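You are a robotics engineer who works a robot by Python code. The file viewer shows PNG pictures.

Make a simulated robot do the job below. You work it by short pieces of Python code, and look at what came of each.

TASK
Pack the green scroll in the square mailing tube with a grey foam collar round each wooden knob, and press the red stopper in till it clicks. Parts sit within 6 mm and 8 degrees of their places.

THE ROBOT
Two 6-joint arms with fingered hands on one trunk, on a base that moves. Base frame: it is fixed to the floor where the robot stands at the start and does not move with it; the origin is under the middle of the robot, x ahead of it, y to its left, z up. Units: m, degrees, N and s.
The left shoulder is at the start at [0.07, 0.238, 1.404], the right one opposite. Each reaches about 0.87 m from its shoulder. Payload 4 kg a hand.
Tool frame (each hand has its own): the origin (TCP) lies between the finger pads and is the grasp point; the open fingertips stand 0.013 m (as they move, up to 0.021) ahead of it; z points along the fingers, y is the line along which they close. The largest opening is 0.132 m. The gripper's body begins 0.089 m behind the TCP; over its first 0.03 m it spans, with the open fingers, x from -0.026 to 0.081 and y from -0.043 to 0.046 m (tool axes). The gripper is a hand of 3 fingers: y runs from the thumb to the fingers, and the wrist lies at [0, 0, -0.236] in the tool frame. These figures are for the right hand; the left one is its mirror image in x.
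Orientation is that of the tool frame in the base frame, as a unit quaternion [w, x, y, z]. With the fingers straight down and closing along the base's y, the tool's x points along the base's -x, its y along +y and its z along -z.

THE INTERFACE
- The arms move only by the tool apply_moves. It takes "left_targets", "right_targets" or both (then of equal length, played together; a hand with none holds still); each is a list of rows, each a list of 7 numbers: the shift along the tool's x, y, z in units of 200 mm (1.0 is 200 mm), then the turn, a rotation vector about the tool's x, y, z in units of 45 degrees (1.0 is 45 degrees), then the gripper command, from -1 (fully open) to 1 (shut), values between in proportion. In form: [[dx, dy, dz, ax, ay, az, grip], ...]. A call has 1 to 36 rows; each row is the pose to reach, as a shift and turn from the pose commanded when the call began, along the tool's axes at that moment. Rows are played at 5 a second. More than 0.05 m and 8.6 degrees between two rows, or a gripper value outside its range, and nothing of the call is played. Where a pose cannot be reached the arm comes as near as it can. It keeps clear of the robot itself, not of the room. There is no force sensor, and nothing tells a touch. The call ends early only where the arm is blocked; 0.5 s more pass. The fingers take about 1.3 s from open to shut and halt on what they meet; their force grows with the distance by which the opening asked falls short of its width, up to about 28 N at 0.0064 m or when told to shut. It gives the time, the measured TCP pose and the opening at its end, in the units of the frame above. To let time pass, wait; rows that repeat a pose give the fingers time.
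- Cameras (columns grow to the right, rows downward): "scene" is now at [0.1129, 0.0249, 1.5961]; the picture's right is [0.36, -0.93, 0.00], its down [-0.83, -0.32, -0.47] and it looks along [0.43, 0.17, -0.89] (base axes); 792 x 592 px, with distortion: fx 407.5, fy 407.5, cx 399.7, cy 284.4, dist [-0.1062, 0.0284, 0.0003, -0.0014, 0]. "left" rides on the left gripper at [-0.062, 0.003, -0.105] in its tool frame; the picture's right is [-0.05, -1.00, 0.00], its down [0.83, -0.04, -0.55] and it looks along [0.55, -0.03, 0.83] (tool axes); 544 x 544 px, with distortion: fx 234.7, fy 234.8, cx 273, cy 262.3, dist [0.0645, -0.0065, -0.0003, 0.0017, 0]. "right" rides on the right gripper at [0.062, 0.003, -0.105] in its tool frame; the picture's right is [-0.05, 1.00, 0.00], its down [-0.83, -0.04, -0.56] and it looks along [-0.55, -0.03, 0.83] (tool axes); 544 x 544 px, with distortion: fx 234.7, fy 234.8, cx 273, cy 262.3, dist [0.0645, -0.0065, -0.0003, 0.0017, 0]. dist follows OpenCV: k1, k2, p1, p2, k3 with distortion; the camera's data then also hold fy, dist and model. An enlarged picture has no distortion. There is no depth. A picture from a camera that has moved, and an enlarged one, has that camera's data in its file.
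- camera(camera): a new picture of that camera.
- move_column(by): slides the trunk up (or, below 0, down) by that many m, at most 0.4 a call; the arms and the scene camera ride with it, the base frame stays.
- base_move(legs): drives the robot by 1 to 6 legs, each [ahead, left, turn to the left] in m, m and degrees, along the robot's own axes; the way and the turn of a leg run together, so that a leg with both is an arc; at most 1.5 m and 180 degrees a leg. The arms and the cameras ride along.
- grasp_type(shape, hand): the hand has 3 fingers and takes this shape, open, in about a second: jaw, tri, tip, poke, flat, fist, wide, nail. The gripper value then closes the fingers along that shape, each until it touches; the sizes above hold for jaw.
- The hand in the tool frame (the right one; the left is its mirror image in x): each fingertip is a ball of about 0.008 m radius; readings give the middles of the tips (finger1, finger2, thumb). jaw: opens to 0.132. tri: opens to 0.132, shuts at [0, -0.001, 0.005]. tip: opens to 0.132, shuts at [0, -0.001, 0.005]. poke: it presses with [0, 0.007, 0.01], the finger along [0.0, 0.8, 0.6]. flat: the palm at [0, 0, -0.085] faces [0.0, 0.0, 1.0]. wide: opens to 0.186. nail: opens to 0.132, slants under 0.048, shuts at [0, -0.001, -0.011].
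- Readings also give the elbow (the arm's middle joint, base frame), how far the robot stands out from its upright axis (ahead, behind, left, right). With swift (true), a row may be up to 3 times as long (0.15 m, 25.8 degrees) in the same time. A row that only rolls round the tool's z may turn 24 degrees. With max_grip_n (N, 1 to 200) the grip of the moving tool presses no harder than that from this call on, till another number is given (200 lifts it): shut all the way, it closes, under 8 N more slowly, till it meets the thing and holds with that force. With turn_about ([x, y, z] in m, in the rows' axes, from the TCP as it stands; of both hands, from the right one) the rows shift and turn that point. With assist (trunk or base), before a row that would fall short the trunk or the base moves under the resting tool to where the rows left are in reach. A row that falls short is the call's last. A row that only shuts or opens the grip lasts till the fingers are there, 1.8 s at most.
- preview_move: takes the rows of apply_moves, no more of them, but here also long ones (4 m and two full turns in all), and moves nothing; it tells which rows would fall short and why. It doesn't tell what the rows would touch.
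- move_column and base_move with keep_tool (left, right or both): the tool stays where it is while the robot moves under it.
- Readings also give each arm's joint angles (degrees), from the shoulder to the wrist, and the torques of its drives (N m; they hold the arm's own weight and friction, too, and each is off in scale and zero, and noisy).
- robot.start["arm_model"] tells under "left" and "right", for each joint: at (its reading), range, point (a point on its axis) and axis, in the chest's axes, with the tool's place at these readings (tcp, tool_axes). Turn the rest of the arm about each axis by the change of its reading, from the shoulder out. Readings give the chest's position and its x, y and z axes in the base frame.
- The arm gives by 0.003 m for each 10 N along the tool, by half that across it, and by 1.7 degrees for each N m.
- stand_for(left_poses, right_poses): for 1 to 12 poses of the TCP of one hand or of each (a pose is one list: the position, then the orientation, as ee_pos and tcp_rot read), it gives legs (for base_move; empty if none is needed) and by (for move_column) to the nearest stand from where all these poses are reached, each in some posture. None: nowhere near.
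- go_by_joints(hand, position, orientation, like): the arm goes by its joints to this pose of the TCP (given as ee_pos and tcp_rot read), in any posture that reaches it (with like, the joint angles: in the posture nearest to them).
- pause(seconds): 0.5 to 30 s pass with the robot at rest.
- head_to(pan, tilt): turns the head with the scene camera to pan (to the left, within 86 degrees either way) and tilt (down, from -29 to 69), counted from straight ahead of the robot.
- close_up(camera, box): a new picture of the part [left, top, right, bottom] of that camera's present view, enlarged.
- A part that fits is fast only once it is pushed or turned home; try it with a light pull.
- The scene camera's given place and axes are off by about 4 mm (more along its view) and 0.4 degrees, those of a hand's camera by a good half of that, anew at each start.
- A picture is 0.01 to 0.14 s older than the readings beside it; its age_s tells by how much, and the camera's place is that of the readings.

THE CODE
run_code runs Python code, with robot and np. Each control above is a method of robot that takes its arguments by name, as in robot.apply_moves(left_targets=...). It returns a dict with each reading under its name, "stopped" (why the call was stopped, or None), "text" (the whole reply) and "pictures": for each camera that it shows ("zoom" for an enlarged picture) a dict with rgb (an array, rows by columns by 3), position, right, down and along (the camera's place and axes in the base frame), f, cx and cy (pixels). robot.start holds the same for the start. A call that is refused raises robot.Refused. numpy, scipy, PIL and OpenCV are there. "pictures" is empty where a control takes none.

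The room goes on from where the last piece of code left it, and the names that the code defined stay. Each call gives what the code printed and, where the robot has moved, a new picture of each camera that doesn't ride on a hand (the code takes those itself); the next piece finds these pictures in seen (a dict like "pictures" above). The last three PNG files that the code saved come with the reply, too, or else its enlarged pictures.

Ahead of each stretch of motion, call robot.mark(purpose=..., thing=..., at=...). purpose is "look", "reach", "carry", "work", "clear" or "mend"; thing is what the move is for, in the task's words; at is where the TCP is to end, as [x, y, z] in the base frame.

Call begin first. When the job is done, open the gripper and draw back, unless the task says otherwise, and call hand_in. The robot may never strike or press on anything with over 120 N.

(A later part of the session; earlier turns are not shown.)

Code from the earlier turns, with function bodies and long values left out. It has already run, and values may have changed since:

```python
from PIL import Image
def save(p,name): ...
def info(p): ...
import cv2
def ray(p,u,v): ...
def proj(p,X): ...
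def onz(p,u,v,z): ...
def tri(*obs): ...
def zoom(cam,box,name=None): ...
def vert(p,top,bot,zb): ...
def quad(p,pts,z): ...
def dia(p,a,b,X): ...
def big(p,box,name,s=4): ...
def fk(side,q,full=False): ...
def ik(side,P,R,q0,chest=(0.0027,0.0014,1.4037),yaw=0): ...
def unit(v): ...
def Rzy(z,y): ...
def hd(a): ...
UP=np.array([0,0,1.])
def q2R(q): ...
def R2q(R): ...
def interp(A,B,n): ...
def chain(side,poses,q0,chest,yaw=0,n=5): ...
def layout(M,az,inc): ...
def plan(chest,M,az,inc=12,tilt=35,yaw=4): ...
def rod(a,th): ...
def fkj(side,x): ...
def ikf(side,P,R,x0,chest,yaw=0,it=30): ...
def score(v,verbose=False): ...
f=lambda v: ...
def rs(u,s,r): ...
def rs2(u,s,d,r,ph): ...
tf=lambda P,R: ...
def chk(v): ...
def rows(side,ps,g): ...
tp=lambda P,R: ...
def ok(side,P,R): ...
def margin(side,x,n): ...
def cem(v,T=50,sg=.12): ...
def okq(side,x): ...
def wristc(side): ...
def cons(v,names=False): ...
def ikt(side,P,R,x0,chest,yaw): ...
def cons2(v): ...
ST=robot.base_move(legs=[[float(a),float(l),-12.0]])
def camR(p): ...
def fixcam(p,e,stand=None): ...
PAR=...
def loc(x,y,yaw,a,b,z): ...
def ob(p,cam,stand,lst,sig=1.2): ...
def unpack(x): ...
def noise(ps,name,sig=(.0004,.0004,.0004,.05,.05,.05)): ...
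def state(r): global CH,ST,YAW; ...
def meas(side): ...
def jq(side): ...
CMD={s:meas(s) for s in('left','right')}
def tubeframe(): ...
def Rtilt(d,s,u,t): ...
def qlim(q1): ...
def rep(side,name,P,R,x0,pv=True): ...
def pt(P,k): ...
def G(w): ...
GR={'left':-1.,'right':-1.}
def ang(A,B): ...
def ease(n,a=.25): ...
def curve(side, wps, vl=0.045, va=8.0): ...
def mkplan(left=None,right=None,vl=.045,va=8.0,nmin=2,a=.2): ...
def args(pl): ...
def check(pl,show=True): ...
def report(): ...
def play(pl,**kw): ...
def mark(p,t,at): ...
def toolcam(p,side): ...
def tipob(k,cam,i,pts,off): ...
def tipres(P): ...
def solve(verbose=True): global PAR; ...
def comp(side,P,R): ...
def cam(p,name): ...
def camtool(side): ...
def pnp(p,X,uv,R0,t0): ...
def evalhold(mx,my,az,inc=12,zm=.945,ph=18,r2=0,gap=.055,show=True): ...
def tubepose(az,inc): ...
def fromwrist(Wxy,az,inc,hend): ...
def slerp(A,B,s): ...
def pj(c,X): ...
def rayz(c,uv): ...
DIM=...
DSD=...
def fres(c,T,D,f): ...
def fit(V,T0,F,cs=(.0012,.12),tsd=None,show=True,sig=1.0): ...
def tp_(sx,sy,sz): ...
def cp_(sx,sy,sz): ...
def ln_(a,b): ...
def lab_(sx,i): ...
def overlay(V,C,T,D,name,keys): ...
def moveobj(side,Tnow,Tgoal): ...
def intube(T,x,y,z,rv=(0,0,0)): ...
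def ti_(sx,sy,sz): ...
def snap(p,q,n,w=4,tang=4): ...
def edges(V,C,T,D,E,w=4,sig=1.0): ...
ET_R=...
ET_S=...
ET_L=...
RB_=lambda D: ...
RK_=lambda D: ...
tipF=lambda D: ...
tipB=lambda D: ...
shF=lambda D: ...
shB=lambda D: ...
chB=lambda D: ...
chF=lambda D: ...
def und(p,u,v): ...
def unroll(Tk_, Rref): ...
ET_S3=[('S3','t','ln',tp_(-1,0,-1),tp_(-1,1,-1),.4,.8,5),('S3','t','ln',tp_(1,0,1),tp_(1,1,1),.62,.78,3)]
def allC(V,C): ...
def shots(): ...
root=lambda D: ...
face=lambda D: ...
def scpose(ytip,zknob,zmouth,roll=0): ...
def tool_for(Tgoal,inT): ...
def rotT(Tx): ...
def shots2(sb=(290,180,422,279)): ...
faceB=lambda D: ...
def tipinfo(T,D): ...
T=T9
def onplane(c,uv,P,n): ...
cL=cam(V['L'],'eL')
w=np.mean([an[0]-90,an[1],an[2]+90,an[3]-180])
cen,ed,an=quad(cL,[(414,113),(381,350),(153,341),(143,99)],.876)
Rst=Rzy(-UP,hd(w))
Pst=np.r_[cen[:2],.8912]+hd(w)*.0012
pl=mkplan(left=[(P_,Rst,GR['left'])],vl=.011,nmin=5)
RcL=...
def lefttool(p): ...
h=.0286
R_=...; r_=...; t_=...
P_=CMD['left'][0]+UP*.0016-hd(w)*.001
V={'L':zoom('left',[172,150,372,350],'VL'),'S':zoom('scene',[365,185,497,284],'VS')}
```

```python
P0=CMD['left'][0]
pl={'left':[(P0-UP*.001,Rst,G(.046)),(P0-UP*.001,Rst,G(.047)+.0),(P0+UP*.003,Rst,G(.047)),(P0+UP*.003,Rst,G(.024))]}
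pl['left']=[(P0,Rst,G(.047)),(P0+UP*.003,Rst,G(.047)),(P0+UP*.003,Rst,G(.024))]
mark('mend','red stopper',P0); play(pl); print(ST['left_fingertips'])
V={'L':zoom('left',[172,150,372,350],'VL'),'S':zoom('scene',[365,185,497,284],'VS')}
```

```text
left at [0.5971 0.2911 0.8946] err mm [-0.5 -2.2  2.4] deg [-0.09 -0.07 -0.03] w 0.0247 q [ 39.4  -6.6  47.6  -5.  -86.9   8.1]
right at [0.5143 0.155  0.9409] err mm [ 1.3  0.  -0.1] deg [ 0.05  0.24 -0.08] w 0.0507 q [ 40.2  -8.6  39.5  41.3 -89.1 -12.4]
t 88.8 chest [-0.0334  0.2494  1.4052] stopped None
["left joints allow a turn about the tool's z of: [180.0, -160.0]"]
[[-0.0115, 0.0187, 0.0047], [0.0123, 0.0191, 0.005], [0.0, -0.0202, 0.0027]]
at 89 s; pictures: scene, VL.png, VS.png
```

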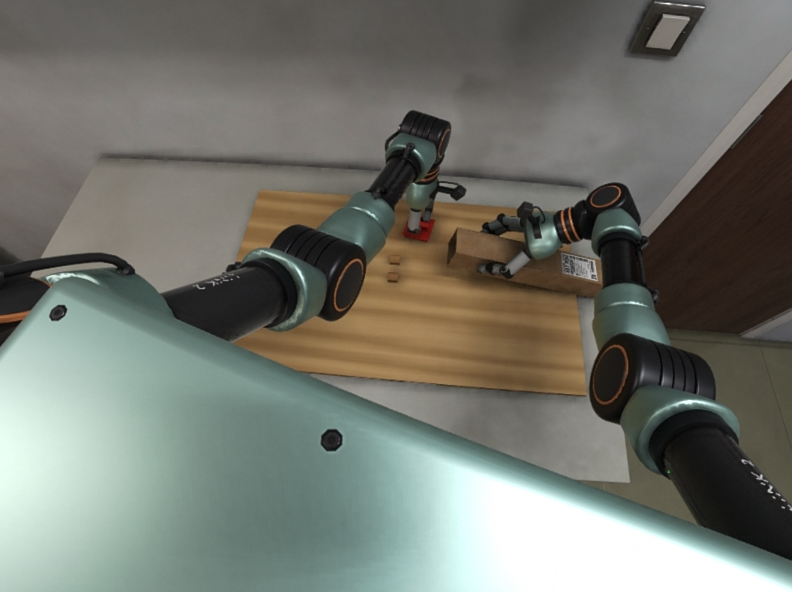

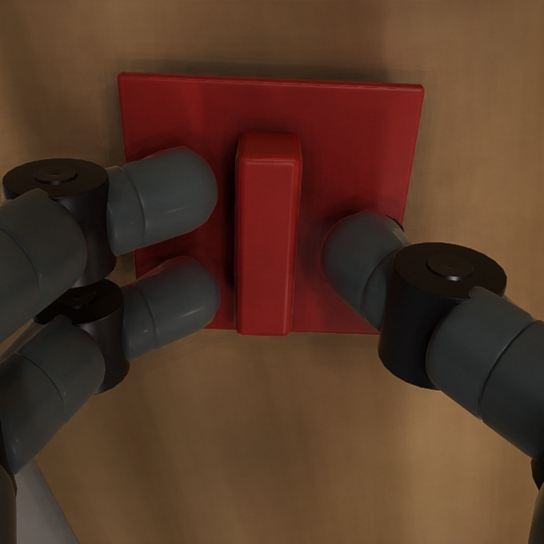

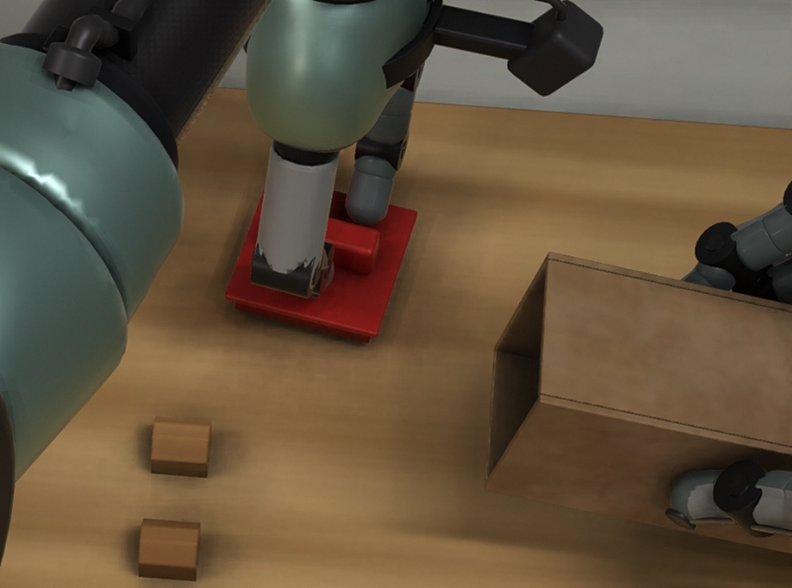

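```python
q=lefttool(V['L'])
t_,R_,r_=pnp(q,[[-h,h,0],[-h,-h,0]],np.array([(118,74),(425,88)]),np.eye(3),np.array([0,0,.019])) if False else (None,None,None)
for z in(.017,.018,.019,.020):
    a_,b_=[onplane(q,uv,np.array([0,0,z]),UP) for uv in((118,74),(425,88))]; print(z,np.linalg.norm(a_-b_),(a_+b_)/2)
zs=np.array([.015,.022]); ws=[np.linalg.norm(np.subtract(*[onplane(q,uv,np.array([0,0,z]),UP) for uv in((118,74),(425,88))])) for z in zs]; zf=np.interp(2*h,ws,zs); print(zf)
P_=CMD['left'][0]-UP*(zf-.0156)
mark('reach','red stopper',P_); play({'left':[(P_,Rst,G(.024)),(P_,Rst,1.)]}); print(ST['left_fingertips'])
V={'L':zoom('left',[172,150,372,350],'VL'),'S':zoom('scene',[365,185,497,284],'VS')}
```

```text
0.017 0.05599950700167653 [-0.0285  0.0004  0.017 ]
0.018 0.056464436830616097 [-0.0283  0.0004  0.018 ]
0.019 0.05692936665955567 [-0.028   0.0004  0.019 ]
0.02 0.057394296488495256 [-0.0278  0.0004  0.02  ]
0.019582095025095714
left at [0.5966 0.2916 0.891 ] err mm [-1.  -1.7  2.8] deg [-0.16  0.01 -0.03] w 0.009 q [ 39.7  -6.6  46.5  -5.  -86.2   8.1]
right at [0.5142 0.155  0.941 ] err mm [1.2 0.  0. ] deg [ 0.2   0.25 -0.08] w 0.0507 q [ 40.3  -8.6  39.4  41.3 -89.1 -12.4]
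t 90.1 chest [-0.0338  0.2494  1.4051] stopped None
["left joints allow a turn about the tool's z of: [180.0, -160.0]"]
[[-0.0121, 0.0128, 0.0056], [0.0121, 0.0128, 0.0046], [0.0004, -0.0119, 0.0037]]
at 90 s; pictures: scene, VL.png, VS.png
```

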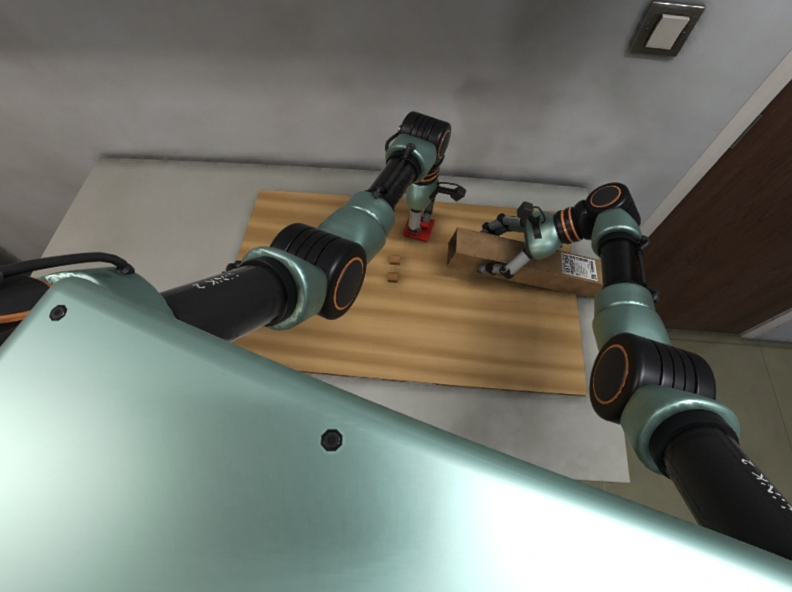

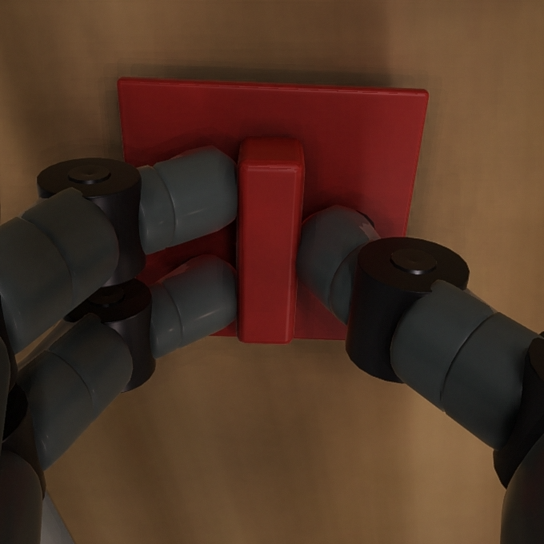

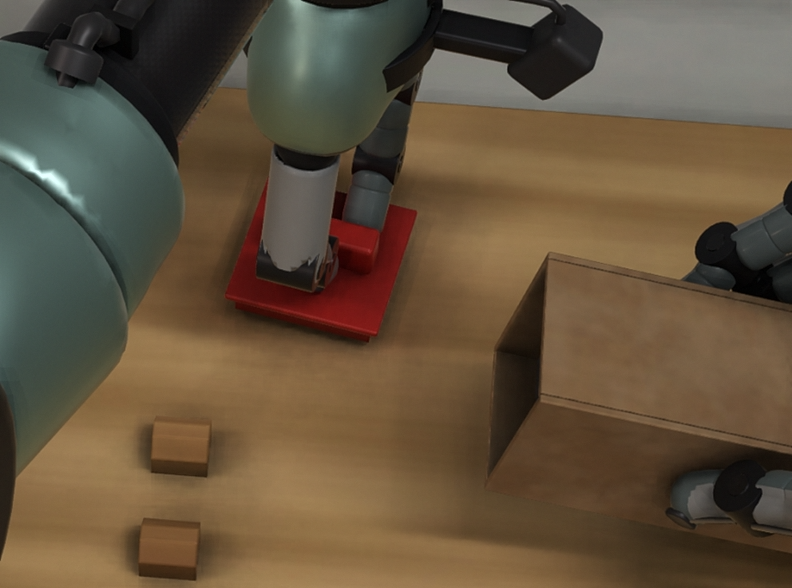

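```python
q=lefttool(V['L']); ws=[np.linalg.norm(np.subtract(*[onplane(q,uv,np.array([0,0,z]),UP) for uv in((118,79),(429,92))])) for z in zs]; zf=np.interp(2*h,ws,zs)
a_,b_=[onplane(q,uv,np.array([0,0,zf]),UP) for uv in((118,79),(429,92))]; print(zf,(a_+b_)/2+[h,0,0],unit(a_-b_))
SinT=(np.r_[((a_+b_)/2+[h,0,0])[:2],zf+.015],np.array([[0,0,-1],[1,0,0],[0,-1,0.]]))
Pp,Rp_=tool_for(intube(T,0,.035,0),SinT); Pp=Pp-np.array([-.0015,-.0008,-.001])
P0=CMD['left'][0]
wl=[(P0+[0,.003,.03],slerp(Rst,Rp_,.04),1.),(np.array([.56,.305,.955]),slerp(Rst,Rp_,.5),1.),(Pp,Rp_,1.)]
pl=mkplan(left=wl,vl=.022,va=7.8,a=.2)
if check(pl,False):
    mark('carry','red stopper',Pp); play(pl)
    def shots3(): return {'L':zoom('left',[185,115,375,305],'VL'),'R':zoom('right',[180,0,345,165],'VR'),'S':zoom('scene',[385,200,517,299],'VS'),'L2':zoom('left',[226,105,318,197]),'S3':zoom('scene',[500,215,632,314])}
    V=shots3()
```

```text
0.01754602163993655 [ 0.001  -0.      0.0175] [0.0086 1.     0.    ]
left rows 14 min q2 margin 9.5 max|q6| 95 min q4 45 max err 0.1 min z 0.892
['every row is in reach']
left at [0.5041 0.2837 0.964 ] err mm [-3.4 -1.2  1.4] deg [-0.28  0.    0.29] w 0.0095 q [ 12.   15.7  64.3  96.5 -79.9 -10.9]
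right at [0.5142 0.1556 0.941 ] err mm [1.2 0.6 0. ] deg [ 0.2   0.25 -0.08] w 0.0507 q [ 40.4  -8.6  39.1  41.4 -89.  -12.5]
t 93.3 chest [-0.0341  0.2506  1.4045] stopped None
["left joints allow a turn about the tool's z of: [160.0, -180.0]"]
at 93 s; pictures: scene, VL.png, VR.png, VS.png
```

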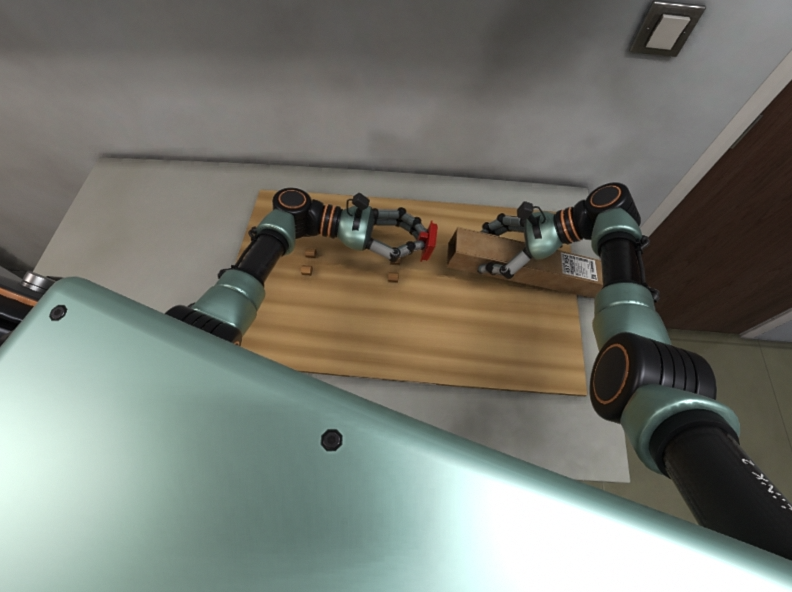

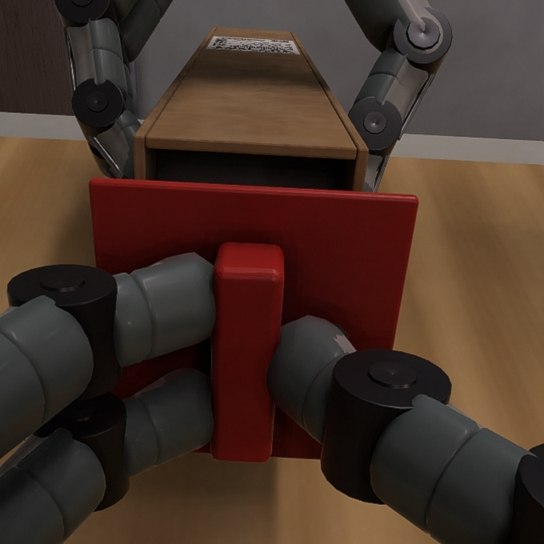

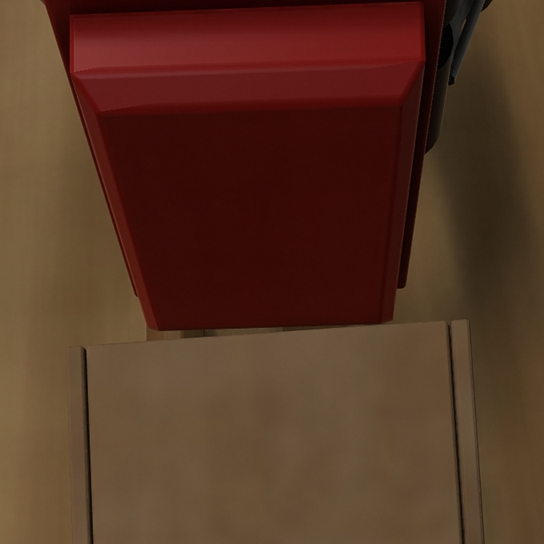

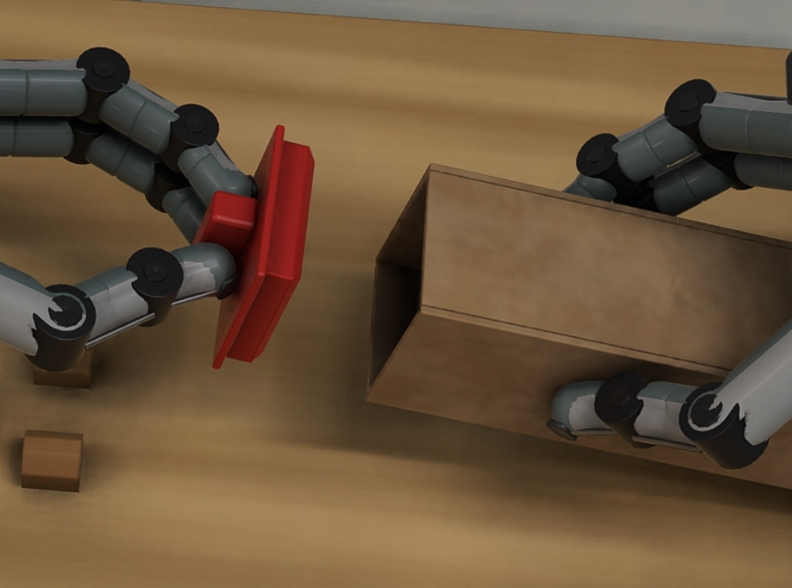

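```python
DIM.update(SF=.0572,SP=.0515,HP=.012,HF=.0025,CP=.003,CQ=.003);DSD.update(SF=.0005,SP=.001,HP=.002,HF=.0007,CP=.001,CQ=.001)
def sp_(sx,lv,sz):
    def f(D):
        hh,y=[(D['SP']/2-D['CP'],0),(D['SP']/2,D['CQ']),(D['SP']/2,D['HP']),(D['SF']/2,D['HP']),(D['SF']/2,D['HP']+D['HF'])][lv]; return (sx*hh,y,sz*hh)
    return f
F0=[('pt','L','t',tp_(1,0,1),(135,135),2),('pt','L','t',tp_(-1,0,1),(368,150),2),('pt','R','t',tp_(-1,0,1),(68,347),2),('pt','R','t',tp_(1,0,1),(468,319),2),('pt','S','t',tp_(1,0,1),(430,164),2),('pt','S','t',tp_(-1,0,1),(420,311),2),('pt','S','t',tp_(-1,0,-1),(368,400),2)]
F1=[('pt','L','s',sp_(1,4,1),(90,185),2),('pt','L','s',sp_(-1,4,1),(419,202),2),('ln','L','s',ln_(sp_(1,4,-1),sp_(-1,4,-1)),(295,458),1.5),
 ('pt','R','s',sp_(-1,0,1),(100,112),2),('pt','R','s',sp_(1,0,1),(402,103),2),('pt','R','s',sp_(-1,1,1),(72,72),2),('pt','R','s',sp_(1,1,1),(426,60),2),('pt','R','s',sp_(-1,2,1),(69,15),2),('pt','R','s',sp_(1,2,1),(424,2),2),('pt','R','s',sp_(-1,0,-1),(158,331),2),('pt','R','s',sp_(1,0,-1),(382,324),2),('pt','R','s',sp_(-1,3,-1),(135,296),2),('pt','R','s',sp_(1,3,-1),(405,288),2),
 ('pt','S','s',sp_(1,4,1),(278,124),1.5),('pt','S','s',sp_(-1,4,-1),(213,367),1.5),('pt','S','s',sp_(-1,4,1),(259,272),2),('pt','S','s',sp_(1,1,1),(308,146),1.5),('pt','S','s',sp_(1,0,1),(315,159),1.5),('pt','S','s',sp_(-1,0,1),(302,279),2),('pt','S','s',sp_(-1,1,-1),(251,363),1.5),('pt','S','s',sp_(-1,0,-1),(262,354),2)]
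TS={'t':[.002]*3+[.3,.5,.3],'s':[.006]*3+[4,4,4]}
T10,D,C=fit(V,{'t':T['t'],'s':intube(T,0,.035,0)},F0+F1,tsd=TS,show=False)
ES=[('L','s','ln',sp_(1,3,1),sp_(-1,3,1),.05,.95,5),('L','s','ln',sp_(1,4,1),sp_(1,4,-1),.05,.22,2),('L','s','ln',sp_(-1,4,1),sp_(-1,4,-1),.05,.5,4),('R','s','ln',sp_(-1,0,-1),sp_(1,0,-1),.1,.9,4),('R','s','ln',sp_(-1,3,1),sp_(-1,3,-1),.2,.9,4),('R','s','ln',sp_(1,3,1),sp_(1,3,-1),.55,.9,3),('S','s','ln',sp_(1,0,1),sp_(-1,0,1),.1,.9,4),('S','s','ln',sp_(-1,0,1),sp_(-1,0,-1),.1,.9,4),('S','s','ln',sp_(1,2,1),sp_(1,1,1),.3,.8,2),('S','s','ln',sp_(-1,2,-1),sp_(-1,1,-1),.3,.8,2)]
for w_ in(4,3):
    F=edges(V,allC(V,C),T10,D,ET_R+ET_S+ET_S3+ET_L+ES,w=w_)+F1
    T10,D,C=fit(V,T10,F,tsd=TS,show=w_==3)
overlay(V,C,T10,D,'o1',['R','S'])
```

```text
rms 0.91 bad [('S', 't', (np.float64(382.2), np.float64(368.0)), [-2.3]), ('L', 's', (90, 185), [-1.6, -4.3]), ('L', 's', (419, 202), [-0.3, -4.3]), ('R', 's', (100, 112), [-2.8, 0.5]), ('R', 's', (382, 324), [-2.7, -0.1]), ('R', 's', (135, 296), [0.6, 2.3])]
{'TW': 56.87, 'TL': 370.75, 'SF': 57.5, 'SP': 51.16, 'HP': 12.08, 'HF': 2.46, 'WT': 2.19, 'CP': 2.98, 'CQ': 3.07} {'L': array([-0.34,  0.45, -2.02,  0.02, -0.08, -0.12]), 'R': array([-0.33,  0.72,  0.08, -0.13,  0.01,  0.04]), 'S': array([ 0.71,  0.26,  0.36, -0.01,  0.03,  0.14])}
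tube [0.5089 0.2186 0.947 ] az 92.68 inc 11.49 roll -0.42
s in tube frame (side,out,up mm; deg) [-1.11 37.17  2.77  0.    0.6  -1.59] +- [0.11 0.17 0.17 0.26 0.26 0.2 ]
at 93 s; pictures: none, as the robot has not moved
```

```python
DIM.update(SF=.0574,SP=.0512,HP=.012,HF=.0025);DSD.update(SF=.0003,SP=.0003,HP=.0003,HF=.0003,CP=.0003,CQ=.0003)
T=T10
wl=[moveobj('left',T['s'],intube(T,.0002,y,0))+(1.,) for y in(.012,.002,-.006)]
pl=mkplan(left=wl,vl=.0075,va=2,a=.35)
mark('carry','red stopper',wl[-1][0]); play(pl,max_grip_n=200); V=shots3(); Ts=intube(T,.0002,-.006,0); print(ST['left_joint torques'],ST['right_joint torques'])
```

```text
left at [0.508  0.2443 0.9533] err mm [-1.9  1.   1.9] deg [-0.01  0.09 -0.48] w 0.0091 q [ 13.2  10.8  62.5  92.1 -76.9 -12.4]
right at [0.5137 0.1552 0.9412] err mm [0.7 0.2 0.2] deg [ 0.05  0.24 -0.08] w 0.0507 q [ 40.4  -8.6  39.1  41.4 -89.  -12.5]
t 95.2 chest [-0.034   0.2504  1.4045] stopped None
["left joints allow a turn about the tool's z of: [160.0, -180.0]"]
[9.98, 1.51, 0.43, 6.2, 0.96, -0.17, 0.12] [15.4, -3.99, -0.29, 5.64, 1.33, -0.55, 0.07]
at 95 s; pictures: scene, VL.png, VR.png, VS.png
```

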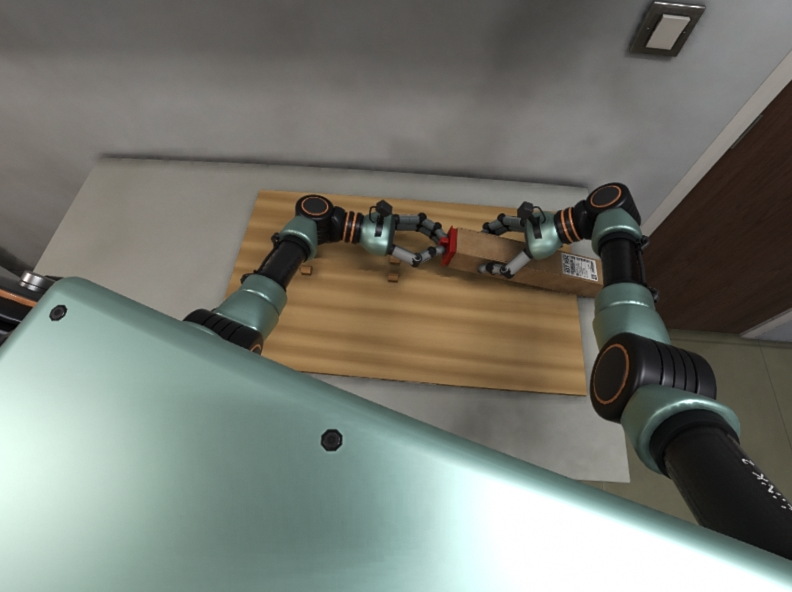

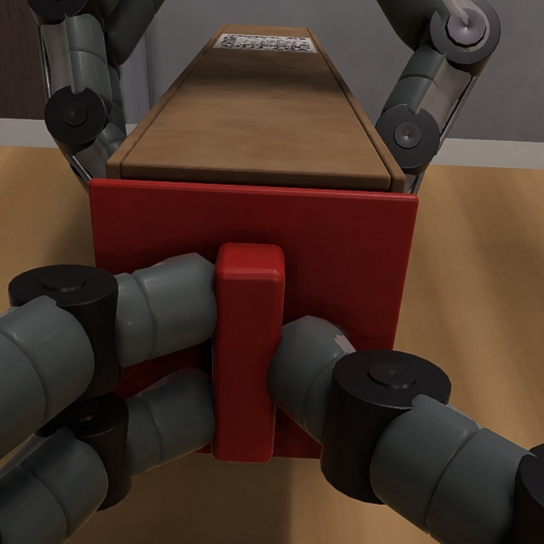

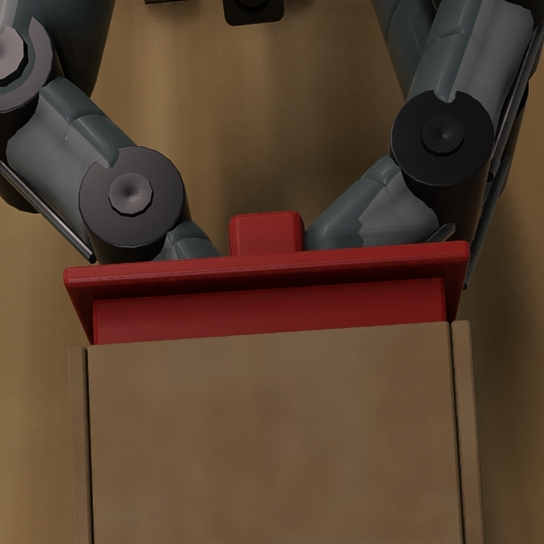

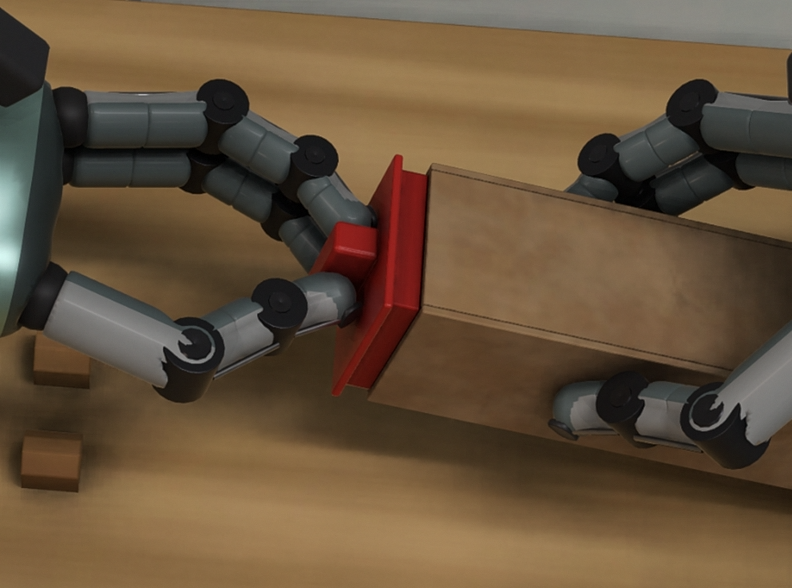

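```python
def stfit(V,T0,F0,show=True):
    ES2=[('L','s','ln',sp_(1,3,1),sp_(-1,3,1),.02,.08,2),('L','s','ln',sp_(1,4,1),sp_(1,4,-1),.05,.22,2),('L','s','ln',sp_(-1,4,1),sp_(-1,4,-1),.05,.5,4),('L','s','ln',sp_(1,4,-1),sp_(-1,4,-1),.68,.8,2),('R','s','ln',sp_(-1,4,1),sp_(1,4,1),.05,.95,6),('S','s','ln',sp_(1,4,1),sp_(1,4,-1),.05,.45,3),('S','s','ln',sp_(1,4,-1),sp_(-1,4,-1),.6,.95,3)]
    T_,D,C=fit(V,T0,F0,tsd=TS,show=False)
    for w_ in(4,3):
        F=edges(V,allC(V,C),T_,D,ET_R+ET_S[:2]+ET_S3+ET_L[1:3]+ET_L[5:]+ES2,w=w_)+F0
        T_,D,C=fit(V,T_,F,tsd=TS,show=show and w_==3)
    return T_,D,C
F0=[('pt','L','t',tp_(1,0,1),(107,163),2.5),('pt','L','t',tp_(-1,0,1),(405,176),2.5),('pt','R','t',tp_(-1,0,1),(68,347),2),('pt','R','t',tp_(1,0,1),(469,320),2),('pt','S','t',tp_(1,0,1),(432,164),2),('pt','S','t',tp_(-1,0,1),(422,311),2),('pt','S','t',tp_(-1,0,-1),(369,401),2),
 ('pt','L','s',sp_(1,4,1),(89,182),3),('pt','L','s',sp_(-1,4,1),(419,199),3),('pt','R','s',sp_(-1,4,1),(64,268),2),('pt','R','s',sp_(1,4,1),(469,241),2),('pt','R','s',sp_(-1,2,1),(93,301),2),('pt','R','s',sp_(1,2,1),(444,278),2),('pt','S','s',sp_(1,4,1),(397,154),1.5),('pt','S','s',sp_(-1,4,-1),(333,395),1.5),('pt','S','s',sp_(-1,4,1),(385,302),2)]
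T11,D,C=stfit(V,{'t':T['t'],'s':Ts},F0)
```

```text
rms 0.80 bad [('L', 't', (107, 163), [-2.3, 0.5]), ('L', 's', (419, 199), [-0.3, -2.8]), ('S', 's', (385, 302), [0.4, 2.5])]
{'TW': 56.85, 'TL': 370.76, 'SF': 57.56, 'SP': 51.3, 'HF': 2.76} {'L': array([-0.49,  1.17, -2.41,  0.03, -0.1 , -0.08]), 'R': array([-0.57,  1.32, -0.8 , -0.03, -0.04,  0.05]), 'S': array([ 0.58,  0.31,  0.75, -0.01,  0.04,  0.1 ])}
tube [0.5092 0.2177 0.9469] az 92.55 inc 11.39 roll -0.41
s in tube frame (side,out,up mm; deg) [ 0.16 -2.68 -0.53  0.17  0.18  0.14] +- [0.12 0.44 0.22 0.37 0.33 0.3 ]
at 95 s; pictures: none, as the robot has not moved
```

```python
Rt_=T11['t'][1]; P0,R0_=CMD['left']; Ppress0=P0
pl={'left':[(P0+Rt_@np.array([-.0001,-y,.0007]),R0_,1.) for y in(0.0005,.002,.0045,.007,.009,.010)]}
mark('work','red stopper',pl['left'][-1][0]); play(pl); V=shots3(); print(ST['left_joint torques'],ST['right_joint torques'],ST['left_fingertips'])
```

```text
left at [0.5085 0.2376 0.9519] err mm [-1.8  4.2  1.8] deg [0.33 0.05 0.09] w 0.0095 q [ 13.1   9.9  62.9  91.  -76.  -11.9]
right at [0.5136 0.149  0.9403] err mm [ 0.6 -6.  -0.7] deg [-0.34  0.34 -0.3 ] w 0.0507 q [ 40.4  -8.1  39.3  41.3 -89.1 -12.4]
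t 96.8 chest [-0.034   0.2504  1.4045] stopped None
["left joints allow a turn about the tool's z of: [160.0, -180.0]"]
[10.22, -2.48, 0.96, 6.19, 1.2, -0.41, 0.1] [14.65, -11.72, -0.26, 5.87, 3.08, -0.88, 0.02] [[-0.0115, 0.012, 0.0045], [0.0118, 0.0112, 0.0051], [0.0006, -0.0105, 0.0029]]
at 97 s; pictures: scene, VL.png, VR.png, VS.png
```

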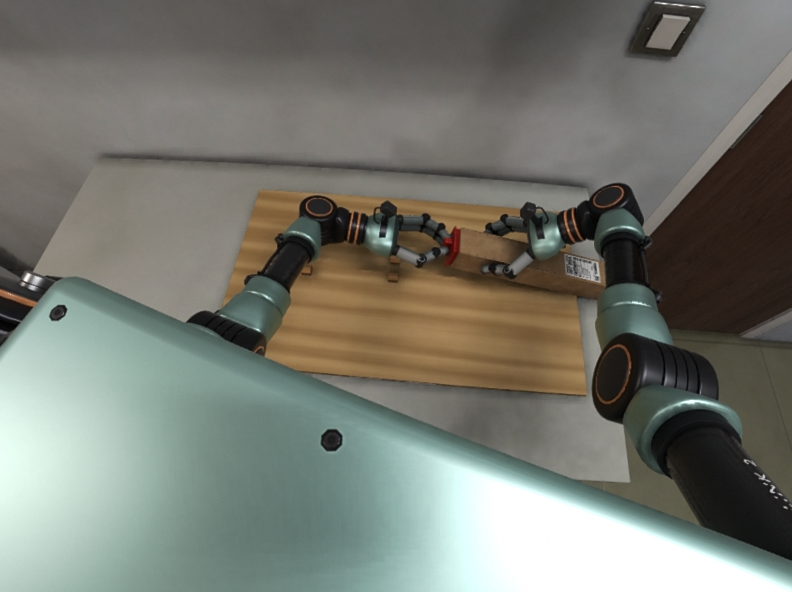

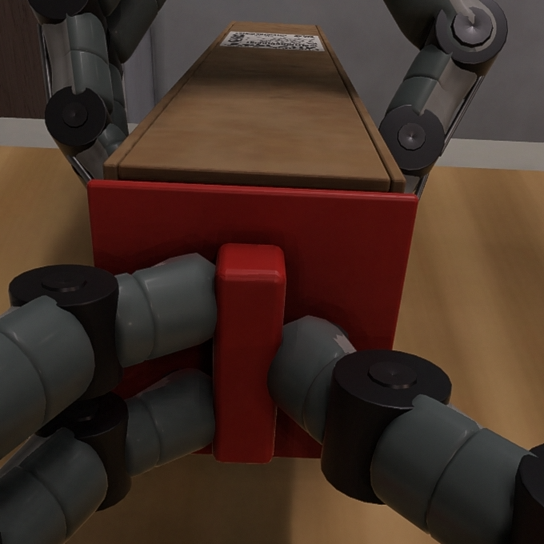

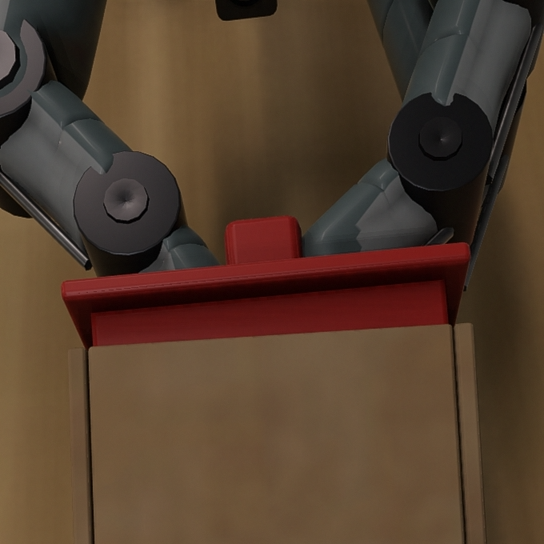

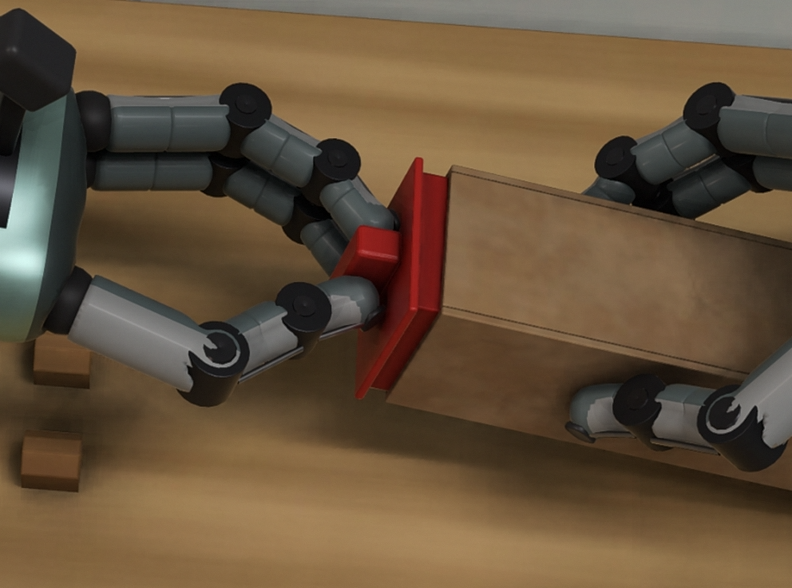

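```python
F0=[('pt','L','t',tp_(1,0,1),(104,164),2.5),('pt','L','t',tp_(-1,0,1),(403,178),2.5),('pt','R','t',tp_(-1,0,1),(68,349),2),('pt','R','t',tp_(1,0,1),(472,323),2),('pt','S','t',tp_(1,0,1),(452,165),2),('pt','S','t',tp_(-1,0,1),(440,313),2),('pt','S','t',tp_(-1,0,-1),(386,403),2),
 ('pt','L','s',sp_(1,4,1),(88,183),3),('pt','L','s',sp_(-1,4,1),(418,198),3),('pt','R','s',sp_(-1,4,1),(61,281),2),('pt','R','s',sp_(1,4,1),(469,243),2),('pt','R','s',sp_(-1,2,1),(91,313),2),('pt','R','s',sp_(1,2,1),(444,281),2),('pt','S','s',sp_(1,4,1),(417,157),1.5),('pt','S','s',sp_(-1,4,-1),(356,398),1.5),('pt','S','s',sp_(-1,4,1),(410,306),2)]
T12,D,C=stfit(V,{'t':intube(T11,0,-.0065,0),'s':intube(T11,0,-.0095,0)},F0)
a=zoom('right',[185,60,277,152]); b=zoom('right',[250,55,342,147]); 
im=np.concatenate([np.clip(a['rgb']*1.7,0,255)[100:380],np.clip(b['rgb']*1.7,0,255)[100:380]],1).astype(np.uint8); Image.fromarray(im).resize((1904,490),Image.BICUBIC).save('b.png')
big(V['S'],(330,140,490,420),'b2',4)
```

```text
rms 0.90 bad [('R', 't', (np.float64(73.1), np.float64(456.1)), [2.5]), ('L', 't', (403, 178), [3.7, 1.0]), ('S', 't', (440, 313), [2.6, 0.4])]
{'TW': 56.91, 'TL': 370.64, 'SF': 57.55, 'SP': 51.26, 'HF': 2.73} {'L': array([-0.3 ,  0.66, -2.02,  0.08, -0.04, -0.03]), 'R': array([-0.41,  1.01, -0.24, -0.03, -0.03,  0.  ]), 'S': array([ 0.6 ,  0.16,  0.57, -0.  ,  0.03,  0.09])}
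tube [0.5102 0.2118 0.9463] az 92.29 inc 11.79 roll -0.65
s in tube frame (side,out,up mm; deg) [ 0.35 -3.72 -0.55 -0.17 -0.11  1.71] +- [0.12 0.38 0.26 0.37 0.33 0.26]
at 97 s; pictures: b.png, b2.png
```

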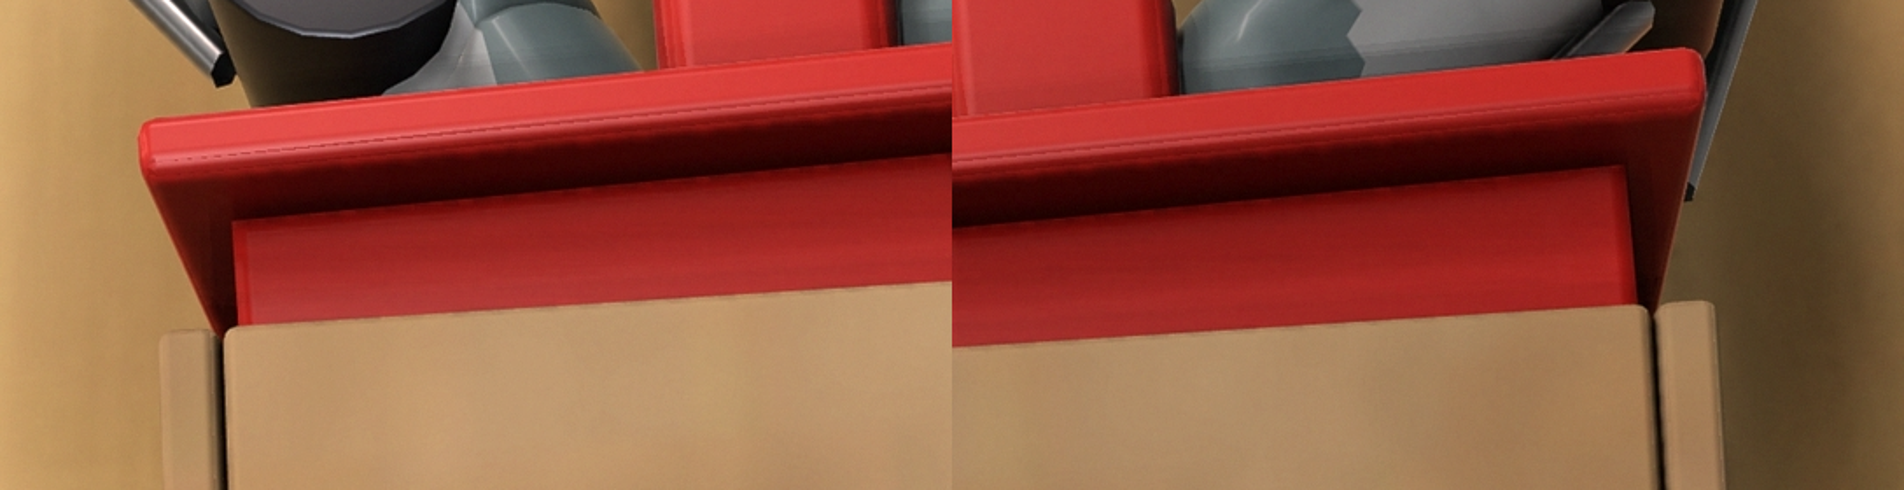

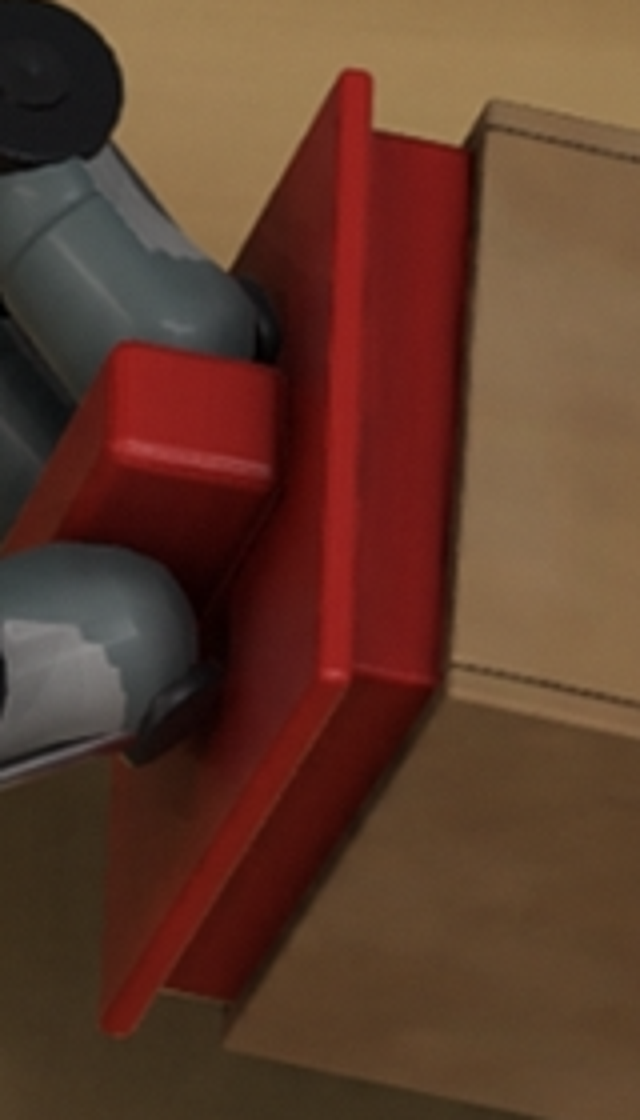

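```python
P0,R0_=CMD['left']; Rt_=T12['t'][1]; Tsn=T12['s']
def prow(dx,dy,dz,yaw):
    dR=rod(Rt_[:,2],np.radians(yaw)); return (Tsn[0]+dR@(P0-Tsn[0])+Rt_@np.array([dx,dy,dz]),dR@R0_,1.)
pl={'left':[prow(-.0006,.004,0,-.4),prow(-.0015,.007,0,-.8),prow(-.0018,.007,0,-.8),prow(-.0018,.004,0,-.8),prow(-.0016,.001,0,-.8),prow(-.0014,-.001,0,-.8)]}
mark('work','red stopper',pl['left'][-1][0]); play(pl); V=shots3(); print(ST['left_joint torques'],ST['right_joint torques'],ST['left_fingertips'])
```

```text
left at [0.5074 0.2374 0.9516] err mm [-1.9  5.   1.7] deg [ 0.3  -0.25  0.46] w 0.0096 q [ 13.2   9.9  62.8  90.9 -76.2 -12.1]
right at [0.5132 0.1485 0.9402] err mm [ 0.2 -6.5 -0.8] deg [-0.45  0.29 -0.41] w 0.0507 q [ 40.4  -8.1  39.3  41.3 -89.2 -12.4]
t 98.3 chest [-0.0341  0.2503  1.4045] stopped None
["left joints allow a turn about the tool's z of: [160.0, -180.0]"]
[10.23, -4.84, 1.21, 5.85, 1.15, -0.67, 0.26] [14.9, -12.32, -0.29, 6.04, 3.27, -0.71, 0.02] [[-0.0115, 0.012, 0.0045], [0.0118, 0.0112, 0.0051], [0.0006, -0.0105, 0.0029]]
at 98 s; pictures: scene, VL.png, VR.png, VS.png
```

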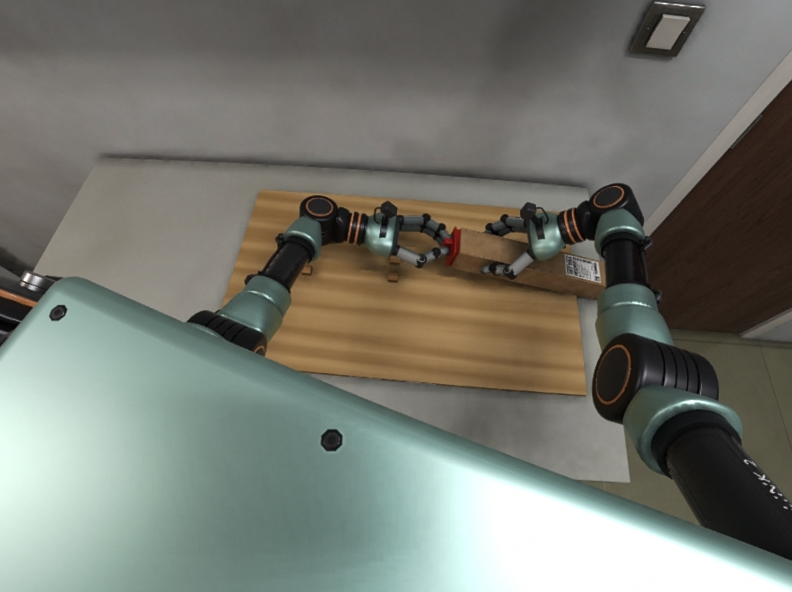

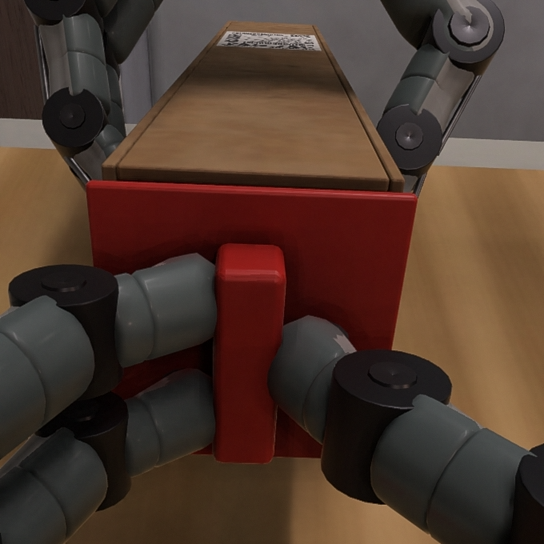

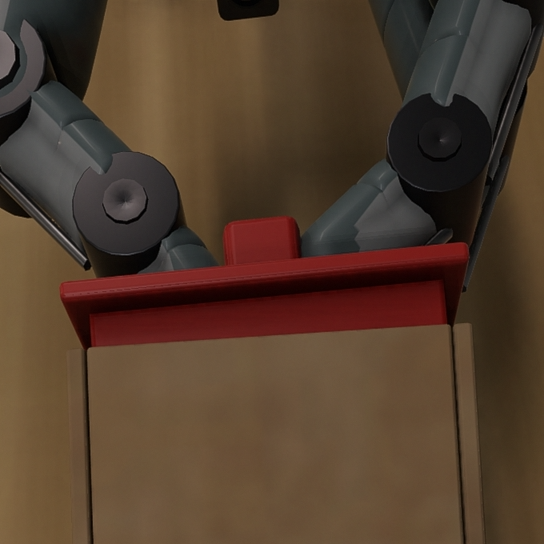

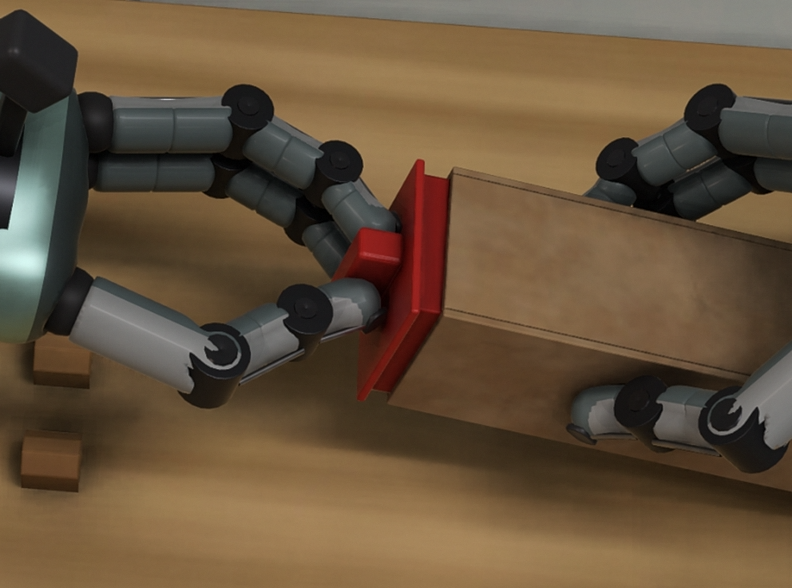

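```python
Vb=V
pl={'left':[prow(-.0018,.004,0,-.3),prow(-.0024,.008,0,.3),prow(-.003,.0105,0,.6),prow(-.0034,.011,0,.6)]}
mark('work','red stopper',pl['left'][-1][0]); play(pl); V=shots3(); print(ST['left_joint torques'],ST['right_joint torques'],ST['left_fingertips'])
```

```text
left at [0.5045 0.2419 0.9532] err mm [-1.7 -2.1  0.8] deg [0.15 0.06 0.01] w 0.0096 q [ 11.6  10.7  65.   91.9 -75.5 -11.4]
right at [0.5123 0.1552 0.9409] err mm [-0.7  0.2 -0.1] deg [ 0.13  0.32 -0.05] w 0.0507 q [ 40.4  -8.5  39.3  41.4 -89.3 -12.5]
t 99.2 chest [-0.0344  0.2504  1.4045] stopped None
["left joints allow a turn about the tool's z of: [160.0, -180.0]"]
[9.49, 1.38, 0.73, 5.74, 1.12, -1.11, 0.04] [16.06, -4.34, -0.32, 5.9, 1.13, 0.49, 0.07] [[-0.0115, 0.012, 0.0045], [0.0118, 0.0112, 0.0051], [0.0006, -0.0105, 0.0029]]
at 99 s; pictures: scene, VL.png, VR.png, VS.png
```

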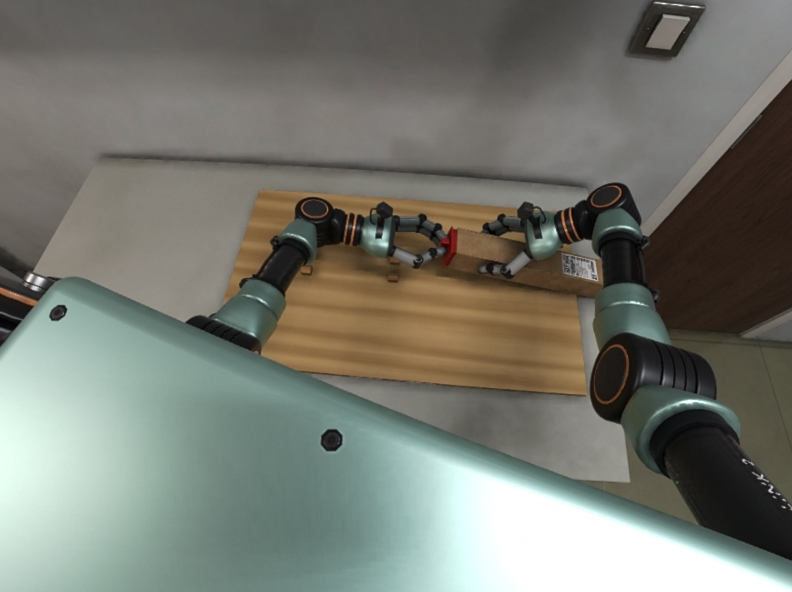

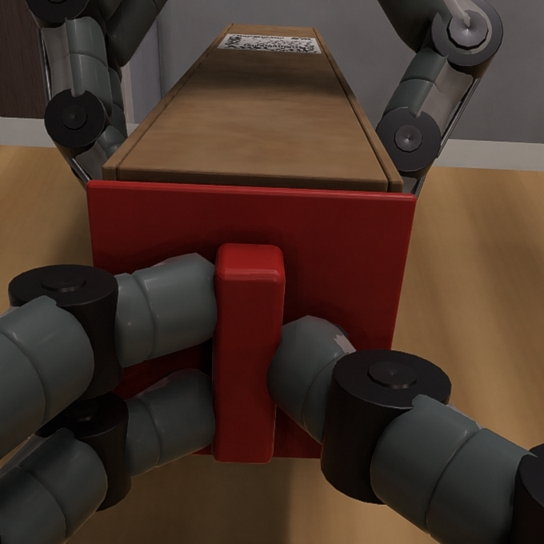

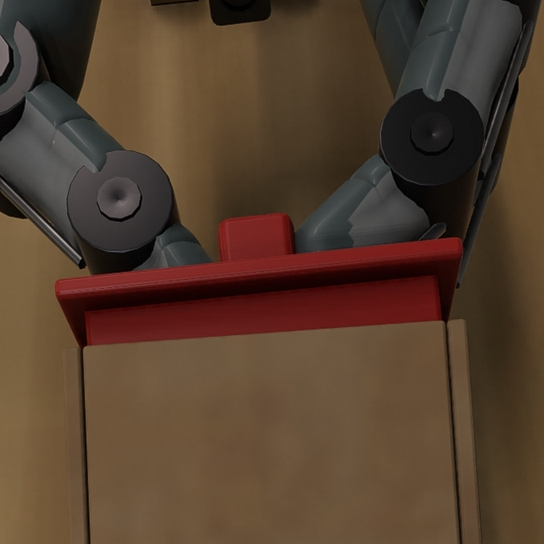

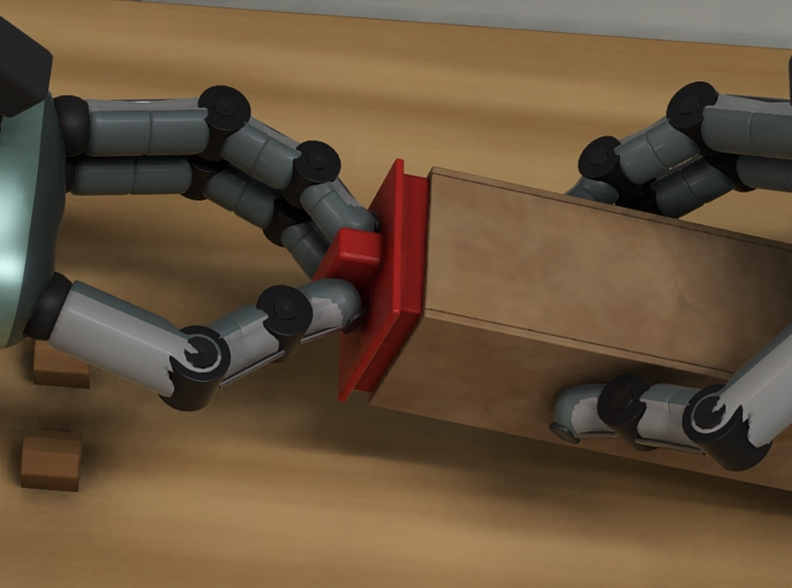

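```python
import inspect
print(CMD, GR)
shots3()
```

```text
{'left': (array([0.5062, 0.244 , 0.9524]), array([[-0.0055,  0.9965,  0.0837],
       [ 0.1983,  0.0831, -0.9766],
       [-0.9801,  0.0112, -0.198 ]])), 'right': (array([0.513, 0.155, 0.941]), array([[-0.0289,  0.999 , -0.0327],
       [ 0.662 ,  0.0436,  0.7482],
       [ 0.749 , -0.    , -0.6626]]))} {'left': 1.0, 'right': 1.0}
at 99 s; pictures: VL.png, VR.png, VS.png
```

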